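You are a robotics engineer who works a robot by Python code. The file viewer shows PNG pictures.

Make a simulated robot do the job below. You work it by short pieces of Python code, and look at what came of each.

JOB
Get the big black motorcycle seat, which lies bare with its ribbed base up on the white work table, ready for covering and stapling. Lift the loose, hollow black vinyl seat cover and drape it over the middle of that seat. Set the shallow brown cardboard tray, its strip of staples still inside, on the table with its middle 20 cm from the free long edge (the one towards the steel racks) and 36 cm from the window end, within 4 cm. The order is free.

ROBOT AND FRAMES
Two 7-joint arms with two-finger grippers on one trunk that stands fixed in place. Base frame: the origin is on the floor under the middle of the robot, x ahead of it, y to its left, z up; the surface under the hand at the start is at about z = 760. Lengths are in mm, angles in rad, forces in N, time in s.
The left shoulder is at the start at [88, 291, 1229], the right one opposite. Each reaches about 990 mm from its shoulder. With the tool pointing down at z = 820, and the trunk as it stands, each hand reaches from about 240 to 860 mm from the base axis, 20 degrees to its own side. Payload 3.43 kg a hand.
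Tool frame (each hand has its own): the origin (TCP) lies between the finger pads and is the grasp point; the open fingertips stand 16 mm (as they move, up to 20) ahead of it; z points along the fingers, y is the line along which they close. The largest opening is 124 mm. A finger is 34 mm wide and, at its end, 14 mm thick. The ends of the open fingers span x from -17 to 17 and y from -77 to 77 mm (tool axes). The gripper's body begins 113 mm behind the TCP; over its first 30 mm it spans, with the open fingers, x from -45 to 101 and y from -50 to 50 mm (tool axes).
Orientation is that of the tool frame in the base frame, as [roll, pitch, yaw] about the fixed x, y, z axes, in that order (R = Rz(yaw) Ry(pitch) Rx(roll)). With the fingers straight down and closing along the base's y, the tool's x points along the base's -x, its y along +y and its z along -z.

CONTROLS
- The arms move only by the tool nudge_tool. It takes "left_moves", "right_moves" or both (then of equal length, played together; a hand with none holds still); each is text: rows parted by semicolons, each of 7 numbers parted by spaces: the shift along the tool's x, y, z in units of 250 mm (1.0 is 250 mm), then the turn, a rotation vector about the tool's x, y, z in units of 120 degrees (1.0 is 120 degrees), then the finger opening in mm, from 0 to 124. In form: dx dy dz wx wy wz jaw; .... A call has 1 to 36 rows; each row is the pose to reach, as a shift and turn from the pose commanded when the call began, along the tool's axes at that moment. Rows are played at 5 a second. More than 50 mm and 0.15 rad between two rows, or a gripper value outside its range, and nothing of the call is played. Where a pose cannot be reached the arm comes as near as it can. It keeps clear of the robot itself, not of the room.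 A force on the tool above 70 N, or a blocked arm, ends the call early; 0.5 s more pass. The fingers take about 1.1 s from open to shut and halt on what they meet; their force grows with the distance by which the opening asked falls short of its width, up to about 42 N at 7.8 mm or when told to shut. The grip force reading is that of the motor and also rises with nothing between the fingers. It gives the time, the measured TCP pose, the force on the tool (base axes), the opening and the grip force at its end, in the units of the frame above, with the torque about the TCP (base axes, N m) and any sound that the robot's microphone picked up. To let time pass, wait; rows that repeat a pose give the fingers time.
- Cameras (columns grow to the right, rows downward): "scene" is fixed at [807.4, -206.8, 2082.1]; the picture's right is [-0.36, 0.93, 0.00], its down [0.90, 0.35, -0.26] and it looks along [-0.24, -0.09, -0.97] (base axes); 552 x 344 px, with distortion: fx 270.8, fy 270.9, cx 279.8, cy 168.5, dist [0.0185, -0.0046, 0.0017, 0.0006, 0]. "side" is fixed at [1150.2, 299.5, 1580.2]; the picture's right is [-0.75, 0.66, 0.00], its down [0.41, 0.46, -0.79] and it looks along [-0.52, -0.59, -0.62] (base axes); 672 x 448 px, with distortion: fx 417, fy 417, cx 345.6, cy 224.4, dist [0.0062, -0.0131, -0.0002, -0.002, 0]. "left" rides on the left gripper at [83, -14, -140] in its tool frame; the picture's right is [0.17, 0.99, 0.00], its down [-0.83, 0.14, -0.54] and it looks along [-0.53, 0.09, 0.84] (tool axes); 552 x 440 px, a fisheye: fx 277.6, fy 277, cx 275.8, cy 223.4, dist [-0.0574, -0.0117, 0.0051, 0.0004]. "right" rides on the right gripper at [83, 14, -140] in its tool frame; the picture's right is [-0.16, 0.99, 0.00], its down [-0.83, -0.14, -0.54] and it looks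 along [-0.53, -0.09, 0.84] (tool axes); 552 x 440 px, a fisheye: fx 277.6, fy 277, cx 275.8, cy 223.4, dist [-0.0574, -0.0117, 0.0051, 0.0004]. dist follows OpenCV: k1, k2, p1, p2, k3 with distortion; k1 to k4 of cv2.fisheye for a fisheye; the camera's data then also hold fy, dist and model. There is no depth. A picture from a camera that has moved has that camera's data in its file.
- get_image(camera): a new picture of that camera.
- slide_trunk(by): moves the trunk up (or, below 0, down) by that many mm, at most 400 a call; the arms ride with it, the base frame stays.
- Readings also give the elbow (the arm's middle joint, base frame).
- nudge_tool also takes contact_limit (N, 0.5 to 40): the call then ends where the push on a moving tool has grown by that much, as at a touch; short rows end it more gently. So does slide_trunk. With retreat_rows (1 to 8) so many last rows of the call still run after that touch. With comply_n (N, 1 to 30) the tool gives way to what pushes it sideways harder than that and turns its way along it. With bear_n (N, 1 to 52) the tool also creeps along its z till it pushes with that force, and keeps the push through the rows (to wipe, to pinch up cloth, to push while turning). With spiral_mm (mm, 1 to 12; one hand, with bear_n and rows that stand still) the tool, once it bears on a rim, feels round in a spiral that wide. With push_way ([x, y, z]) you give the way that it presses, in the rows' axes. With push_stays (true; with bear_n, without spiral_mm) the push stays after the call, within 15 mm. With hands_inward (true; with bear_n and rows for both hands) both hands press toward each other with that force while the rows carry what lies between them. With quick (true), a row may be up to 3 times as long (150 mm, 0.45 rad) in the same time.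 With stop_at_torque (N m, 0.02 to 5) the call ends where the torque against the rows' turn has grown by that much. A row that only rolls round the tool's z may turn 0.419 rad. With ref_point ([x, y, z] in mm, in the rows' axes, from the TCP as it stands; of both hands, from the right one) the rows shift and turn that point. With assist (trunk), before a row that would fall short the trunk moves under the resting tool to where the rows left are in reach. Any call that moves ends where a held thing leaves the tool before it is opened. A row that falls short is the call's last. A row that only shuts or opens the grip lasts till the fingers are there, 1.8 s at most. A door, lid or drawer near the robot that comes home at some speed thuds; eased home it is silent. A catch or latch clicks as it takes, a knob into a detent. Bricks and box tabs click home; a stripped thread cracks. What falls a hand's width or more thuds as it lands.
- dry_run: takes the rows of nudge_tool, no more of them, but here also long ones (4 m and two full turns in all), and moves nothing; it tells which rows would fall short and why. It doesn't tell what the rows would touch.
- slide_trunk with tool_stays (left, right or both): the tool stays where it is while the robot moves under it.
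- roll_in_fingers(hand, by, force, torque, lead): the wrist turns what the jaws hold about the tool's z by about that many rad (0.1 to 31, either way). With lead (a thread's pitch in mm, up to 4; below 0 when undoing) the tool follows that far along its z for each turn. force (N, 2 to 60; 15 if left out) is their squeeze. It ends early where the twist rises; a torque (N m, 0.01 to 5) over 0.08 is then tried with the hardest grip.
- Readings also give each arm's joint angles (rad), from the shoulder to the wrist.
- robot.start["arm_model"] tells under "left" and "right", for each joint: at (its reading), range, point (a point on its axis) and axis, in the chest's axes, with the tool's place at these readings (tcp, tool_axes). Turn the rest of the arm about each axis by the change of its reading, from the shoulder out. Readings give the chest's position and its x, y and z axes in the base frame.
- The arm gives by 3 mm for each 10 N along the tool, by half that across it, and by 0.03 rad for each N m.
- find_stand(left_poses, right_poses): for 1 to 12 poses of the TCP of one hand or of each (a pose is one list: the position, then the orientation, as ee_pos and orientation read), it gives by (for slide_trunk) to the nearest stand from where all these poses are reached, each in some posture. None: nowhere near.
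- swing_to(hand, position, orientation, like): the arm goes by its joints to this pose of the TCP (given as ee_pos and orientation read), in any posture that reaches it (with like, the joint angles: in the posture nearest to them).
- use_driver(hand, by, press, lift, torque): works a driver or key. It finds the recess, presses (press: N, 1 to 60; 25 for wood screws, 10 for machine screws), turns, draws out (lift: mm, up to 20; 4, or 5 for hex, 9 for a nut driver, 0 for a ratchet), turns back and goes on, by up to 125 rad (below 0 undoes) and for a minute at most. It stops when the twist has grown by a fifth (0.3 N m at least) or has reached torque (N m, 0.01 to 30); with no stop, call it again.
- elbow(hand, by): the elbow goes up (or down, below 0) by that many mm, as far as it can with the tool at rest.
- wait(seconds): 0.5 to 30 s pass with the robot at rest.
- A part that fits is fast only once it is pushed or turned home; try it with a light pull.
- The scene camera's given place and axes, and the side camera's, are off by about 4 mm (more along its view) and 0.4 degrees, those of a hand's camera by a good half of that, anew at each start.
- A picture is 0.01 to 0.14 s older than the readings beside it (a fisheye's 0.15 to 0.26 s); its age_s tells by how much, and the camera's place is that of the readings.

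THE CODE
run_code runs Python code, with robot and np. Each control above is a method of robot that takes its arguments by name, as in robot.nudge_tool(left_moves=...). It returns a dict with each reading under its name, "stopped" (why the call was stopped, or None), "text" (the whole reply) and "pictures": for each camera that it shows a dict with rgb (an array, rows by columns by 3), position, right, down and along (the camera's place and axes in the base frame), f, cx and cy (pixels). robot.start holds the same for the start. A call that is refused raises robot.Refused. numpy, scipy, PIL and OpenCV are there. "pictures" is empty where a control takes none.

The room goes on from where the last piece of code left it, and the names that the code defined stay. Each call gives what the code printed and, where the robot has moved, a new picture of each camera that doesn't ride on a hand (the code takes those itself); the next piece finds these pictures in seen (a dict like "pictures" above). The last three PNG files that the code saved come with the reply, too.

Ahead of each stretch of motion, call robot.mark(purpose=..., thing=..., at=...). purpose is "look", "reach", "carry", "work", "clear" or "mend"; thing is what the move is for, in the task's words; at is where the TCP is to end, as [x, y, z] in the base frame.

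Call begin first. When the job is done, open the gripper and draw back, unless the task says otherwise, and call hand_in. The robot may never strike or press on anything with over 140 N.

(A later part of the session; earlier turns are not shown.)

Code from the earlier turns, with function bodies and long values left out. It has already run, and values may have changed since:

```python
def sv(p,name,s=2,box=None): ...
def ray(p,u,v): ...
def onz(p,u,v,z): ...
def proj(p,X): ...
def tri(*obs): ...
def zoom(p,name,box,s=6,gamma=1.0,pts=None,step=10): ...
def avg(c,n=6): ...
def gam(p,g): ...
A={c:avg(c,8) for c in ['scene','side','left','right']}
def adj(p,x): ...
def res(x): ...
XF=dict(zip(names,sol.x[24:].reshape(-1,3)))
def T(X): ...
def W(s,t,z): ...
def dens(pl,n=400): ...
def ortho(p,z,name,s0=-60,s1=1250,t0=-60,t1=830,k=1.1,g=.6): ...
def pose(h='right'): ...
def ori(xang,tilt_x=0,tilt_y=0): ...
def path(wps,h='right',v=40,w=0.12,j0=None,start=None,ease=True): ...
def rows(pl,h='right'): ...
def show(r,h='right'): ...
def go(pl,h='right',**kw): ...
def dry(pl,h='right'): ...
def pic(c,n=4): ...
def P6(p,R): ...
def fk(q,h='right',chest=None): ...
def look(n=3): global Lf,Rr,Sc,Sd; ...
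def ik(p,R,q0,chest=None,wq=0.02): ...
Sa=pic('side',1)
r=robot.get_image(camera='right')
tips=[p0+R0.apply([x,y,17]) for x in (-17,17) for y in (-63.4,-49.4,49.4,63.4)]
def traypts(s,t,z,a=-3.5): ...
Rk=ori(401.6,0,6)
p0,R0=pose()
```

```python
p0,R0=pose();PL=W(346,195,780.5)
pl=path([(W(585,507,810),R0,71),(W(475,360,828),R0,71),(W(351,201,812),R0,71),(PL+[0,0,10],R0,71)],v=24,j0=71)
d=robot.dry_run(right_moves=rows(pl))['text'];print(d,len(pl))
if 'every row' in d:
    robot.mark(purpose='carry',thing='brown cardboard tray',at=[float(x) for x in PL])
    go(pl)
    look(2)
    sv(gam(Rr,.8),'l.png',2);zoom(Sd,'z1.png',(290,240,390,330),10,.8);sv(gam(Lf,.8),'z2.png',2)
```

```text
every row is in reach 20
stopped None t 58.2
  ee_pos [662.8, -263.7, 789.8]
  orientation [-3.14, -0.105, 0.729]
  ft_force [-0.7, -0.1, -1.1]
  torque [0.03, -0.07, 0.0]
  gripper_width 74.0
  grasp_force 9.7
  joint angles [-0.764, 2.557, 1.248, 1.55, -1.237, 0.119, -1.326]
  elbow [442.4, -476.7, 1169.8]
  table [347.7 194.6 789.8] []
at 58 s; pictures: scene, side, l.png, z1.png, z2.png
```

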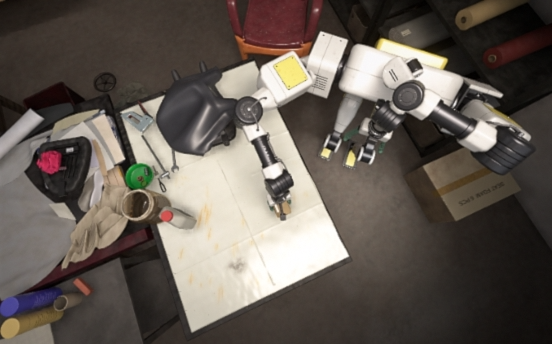

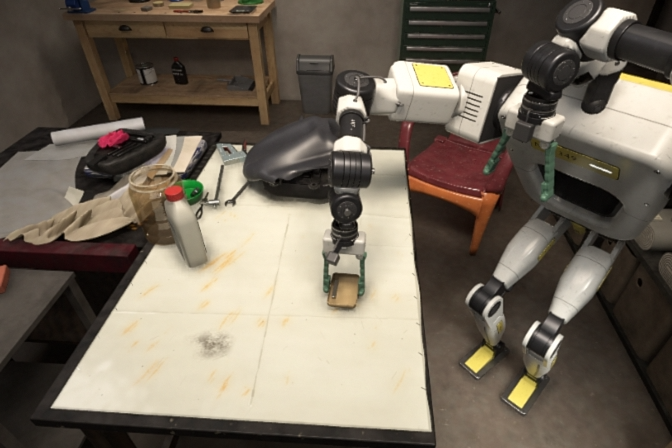

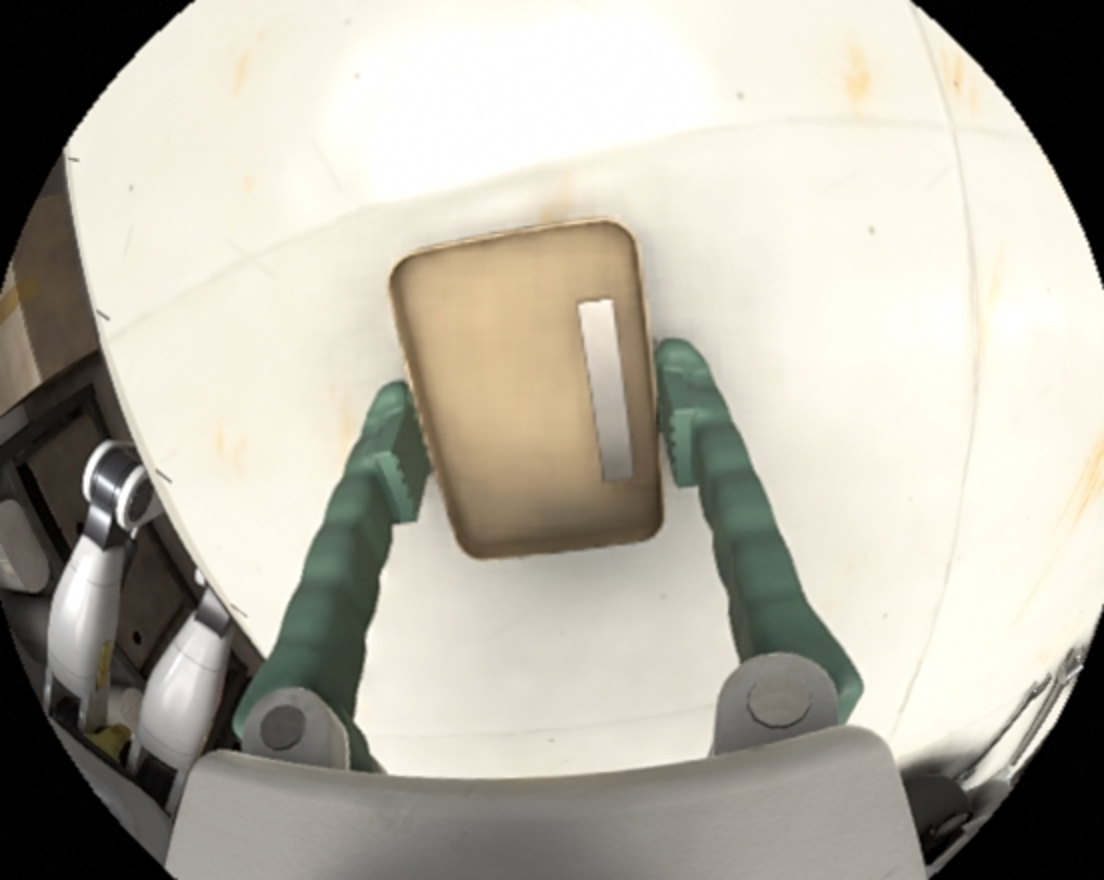

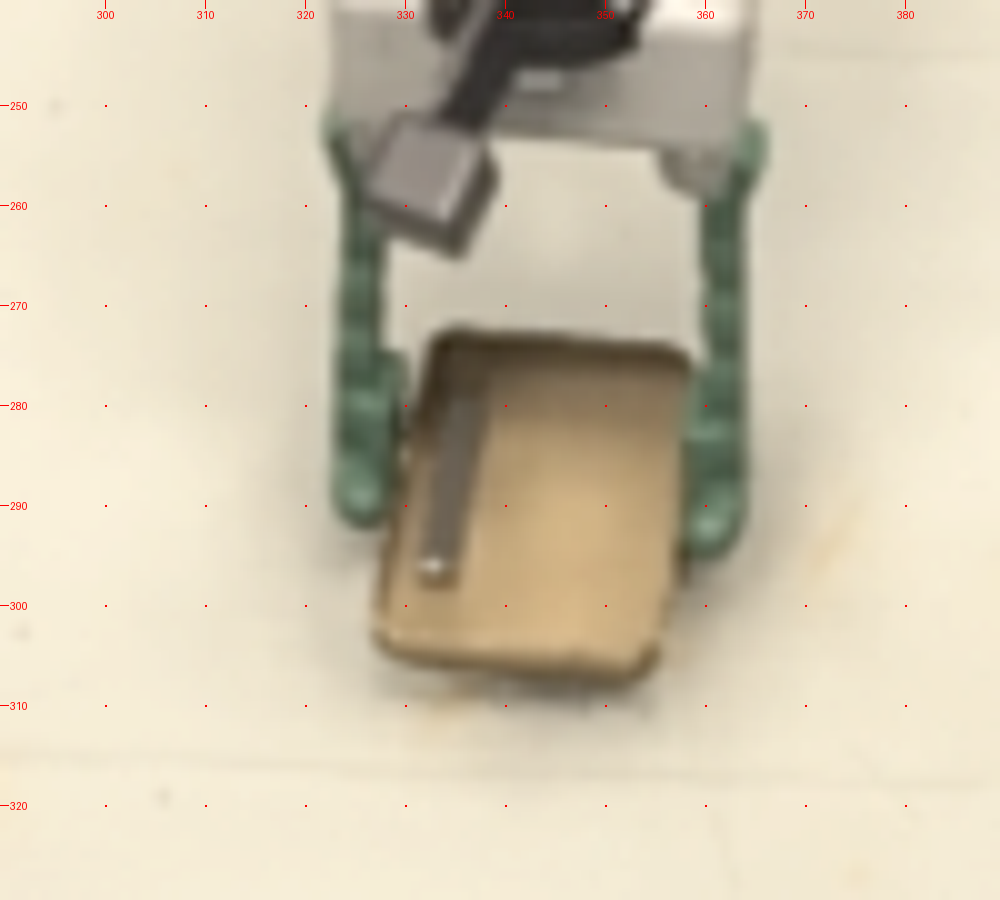

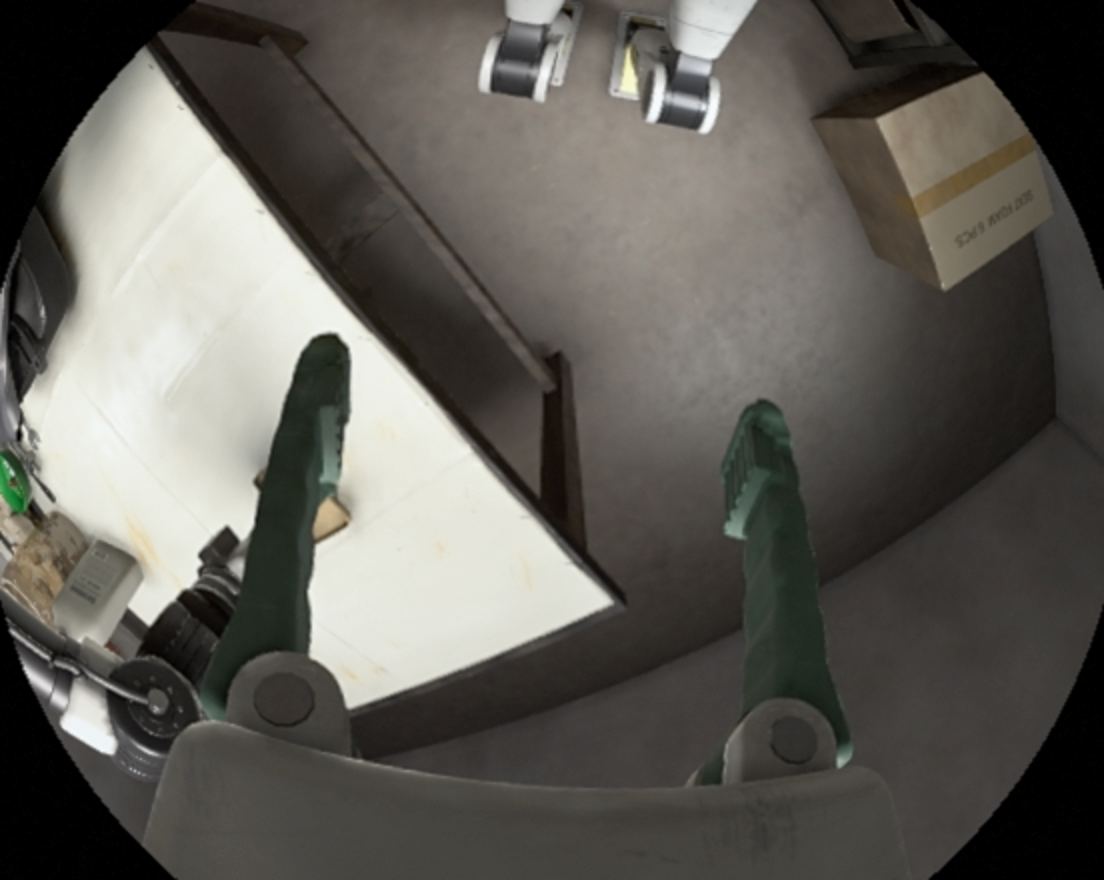

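```python
p0,R0=pose()
go([(PL+[0,0,4],R0,71),(PL+[0,0,-.5],R0,71)],contact_limit=3.5)
p0,R0=pose()
E=W(365,200,960)
pl=[(p0,R0,96)]+path([(p0+[0,0,45],R0,100),(E,ori(401,0,20),110)],v=35,j0=96)
d=robot.dry_run(right_moves=rows(pl))['text'];print(d)
if 'every row' in d and p0[2]<782.5:
    robot.mark(purpose='clear',thing='brown cardboard tray',at=[float(x) for x in E])
    go(pl)
    look(4)
    ortho(Sc,770,'o1.png',-60,1300,-60,830,1.05,.6);zoom(Sd,'z1.png',(140,90,440,330),4,.6,step=20,pts=traypts(343,195,771));sv(gam(Rr,.8),'l.png',2)
```

```text
stopped None t 59.1
  ee_pos [665.5, -261.1, 781.4]
  orientation [-3.14, -0.105, 0.729]
  ft_force [-0.1, 0.6, -0.1]
  torque [0.0, -0.02, 0.03]
  gripper_width 74.0
  grasp_force 9.0
  joint angles [-0.827, 2.557, 1.323, 1.522, -1.279, 0.075, -1.356]
  elbow [443.5, -476.5, 1151.0]
  table [344.  194.7 781.4] []
every row is in reach
stopped None t 61.6
  ee_pos [654.6, -280.5, 959.2]
  orientation [-3.14, -0.35, 0.719]
  ft_force [0.9, 0.6, -0.7]
  torque [-0.01, -0.01, 0.03]
  gripper_width 108.8
  grasp_force 0.1
  joint angles [-0.445, 2.34, 1.279, 1.787, -1.213, 0.241, -1.251]
  elbow [368.3, -545.3, 1251.4]
  table [365.4 200.7 959.2] []
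at 62 s; pictures: scene, side, o1.png, z1.png, l.png
```

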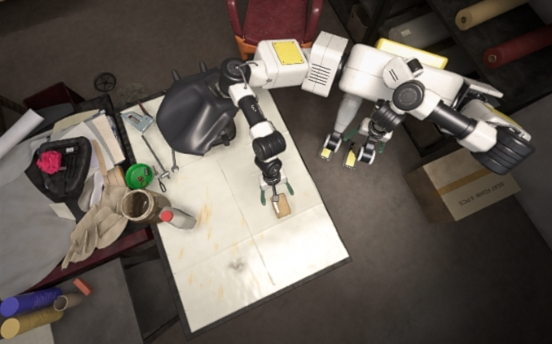

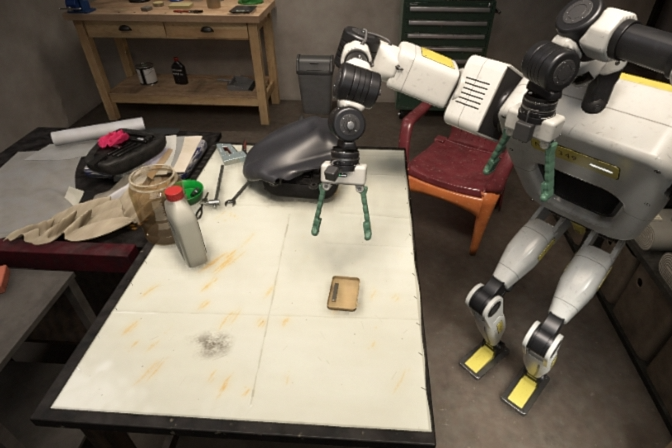

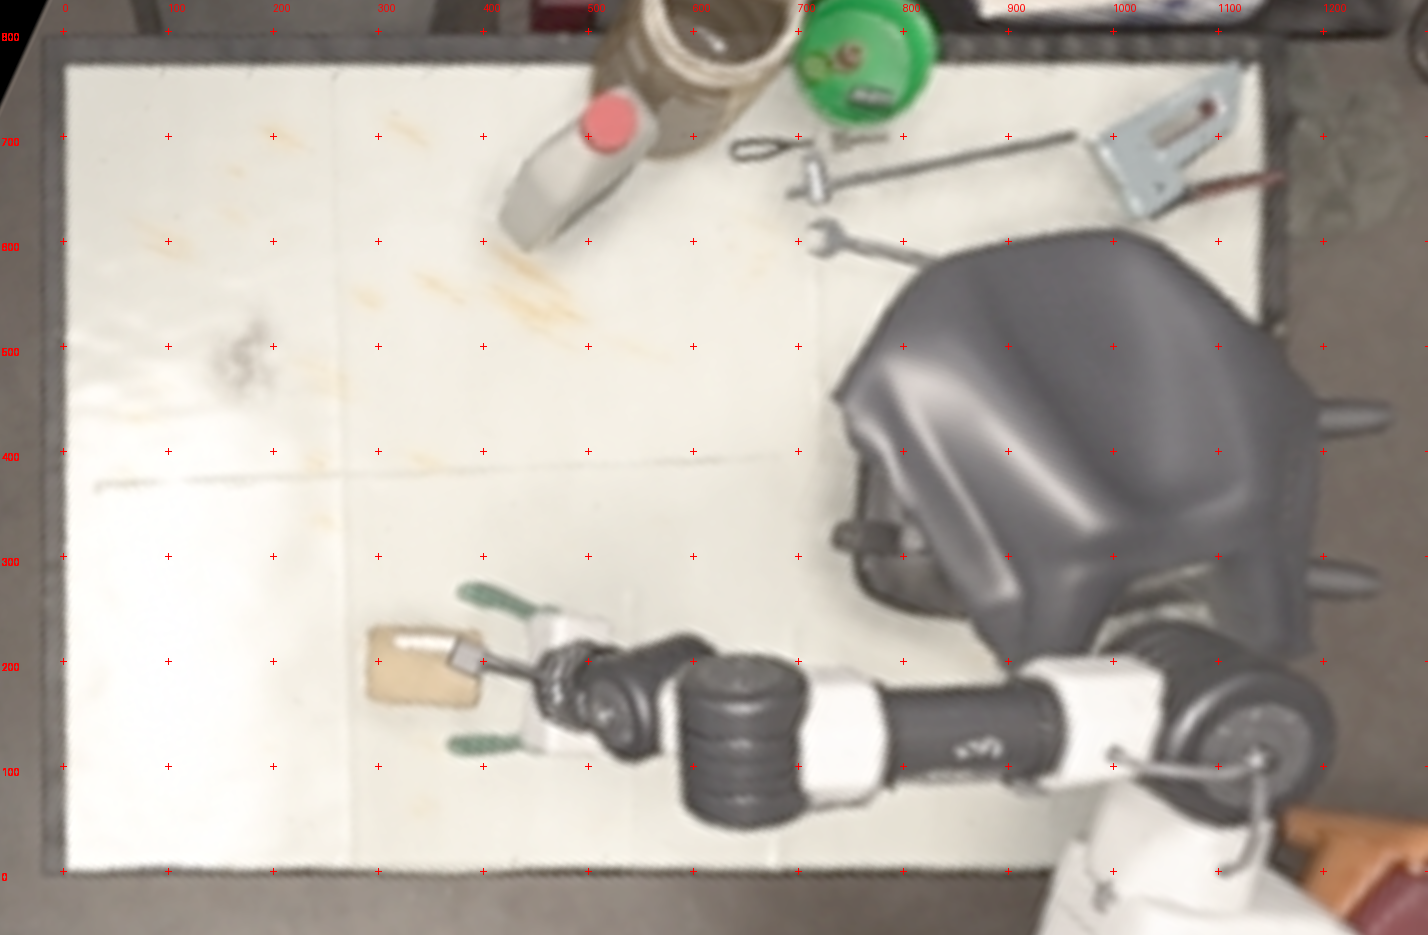

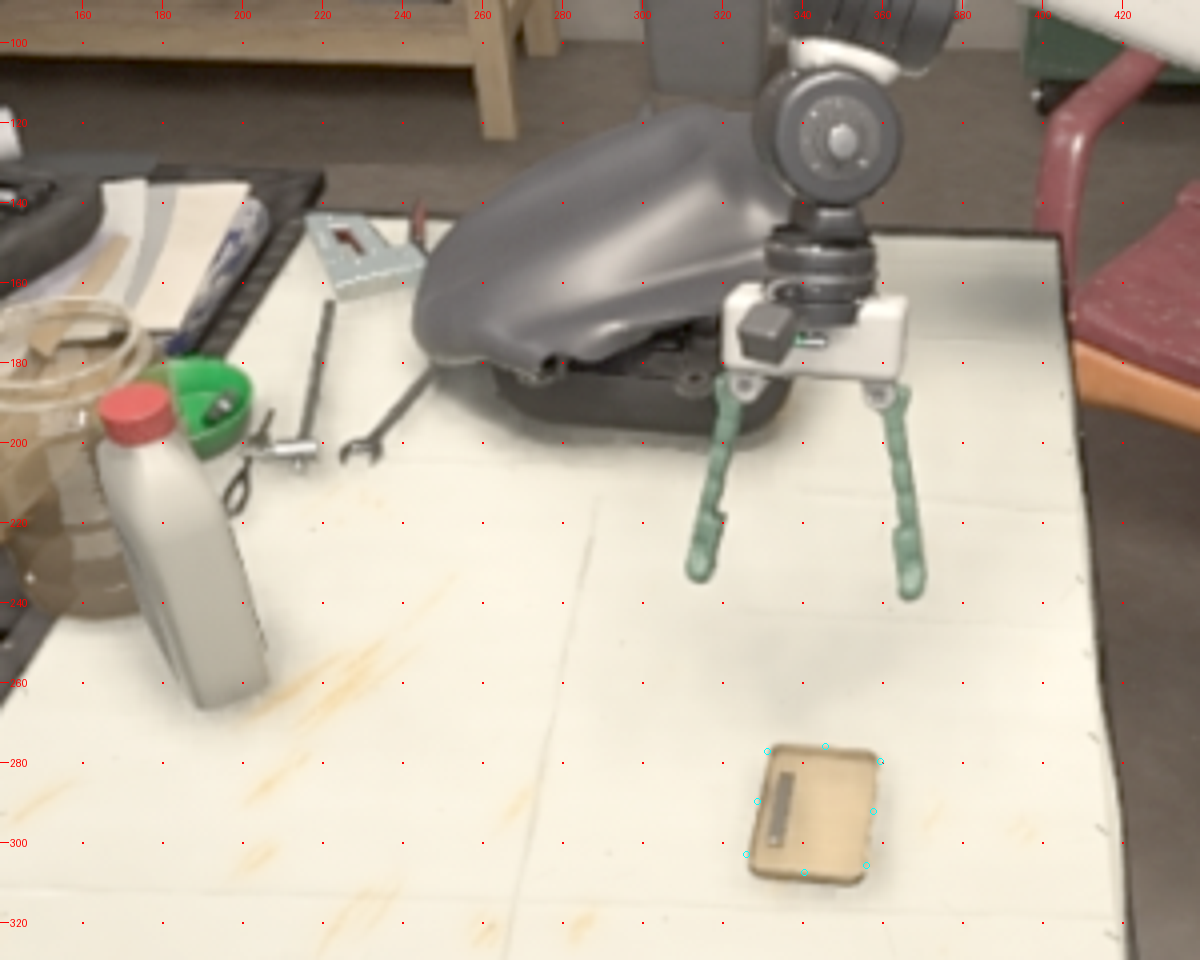

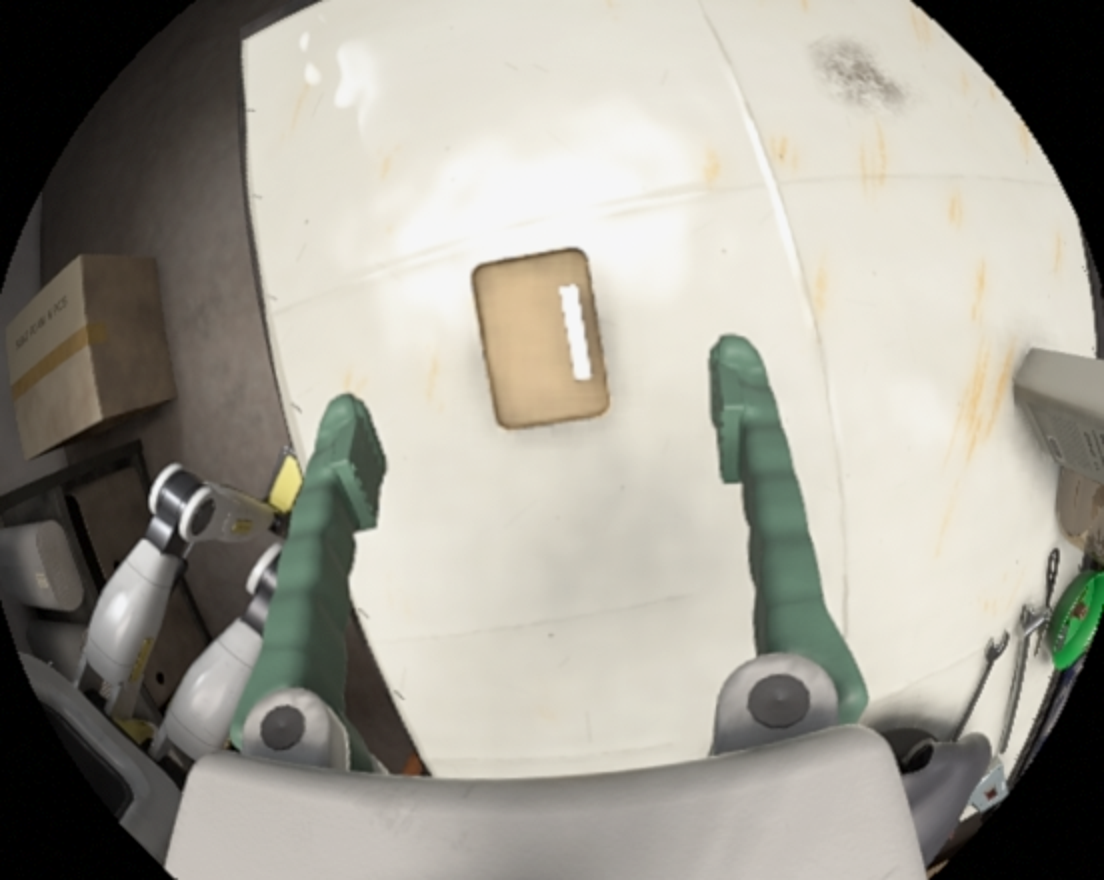

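```python
for n,X in [('side',onz(Sd,343,293,769)),('hand',onz(Rr,270.5,170.5,770))]:
    a=T(X);print(n,a,'from window end',round(a[0]+23),'from free edge',round(a[1]+7))
print('seat lug now',T(tri((Sd,312.6,184),(Sc,226,142.8))[0]),'start',T(XF['lugN']))
im=np.concatenate([gam(A['scene'],.6)[40:260,0:300],gam(Sc,.6)[40:260,0:300]],1);sv(im,'z1.png',3)
im=np.concatenate([gam(Sa,.6)[100:215,230:370],gam(Sd,.6)[100:215,230:370]],1);sv(im,'z2.png',5)
```

```text
side [338.4 195.7 769. ] from window end 361 from free edge 203
hand [342.  186.2 770. ] from window end 365 from free edge 193
seat lug now [710.6 316.5 858.5] start [712.2 314.7 856.7]
at 62 s; pictures: z1.png, z2.png
```

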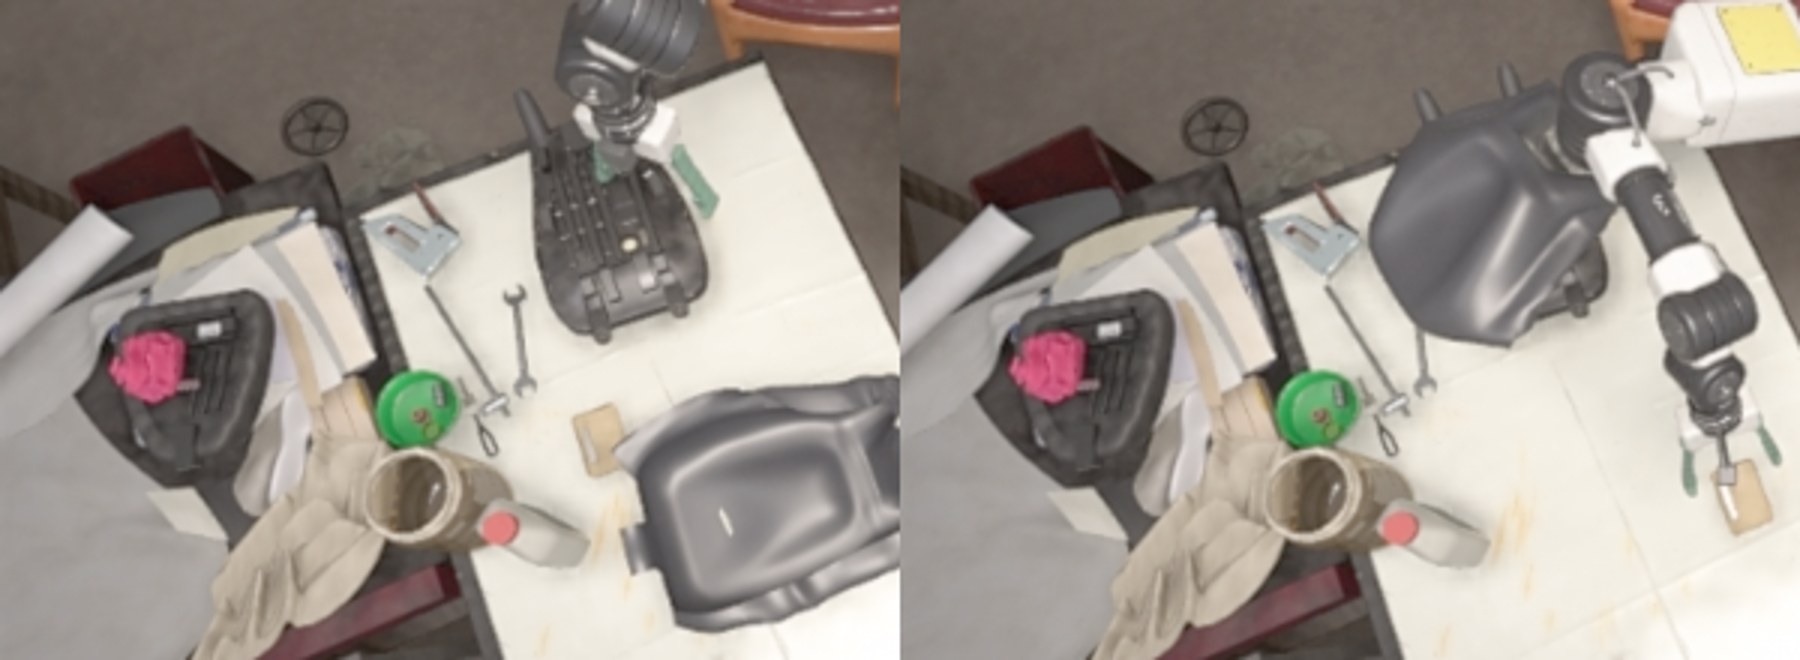

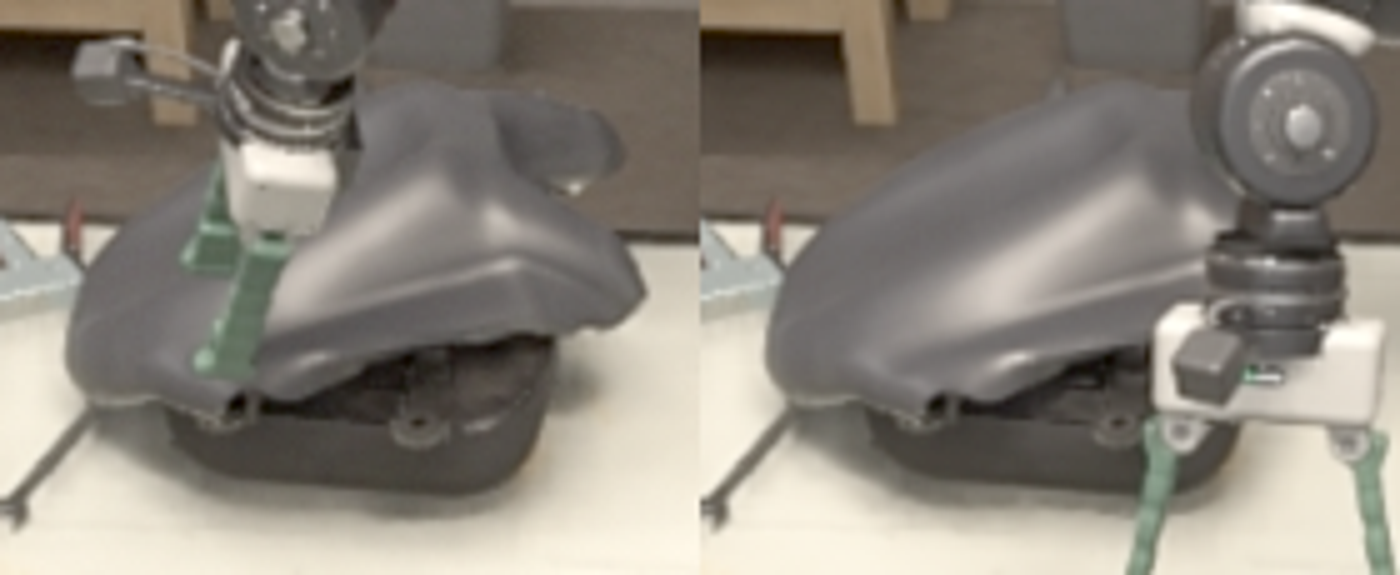

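Request:
hand_in()

```text
Handed in.
```

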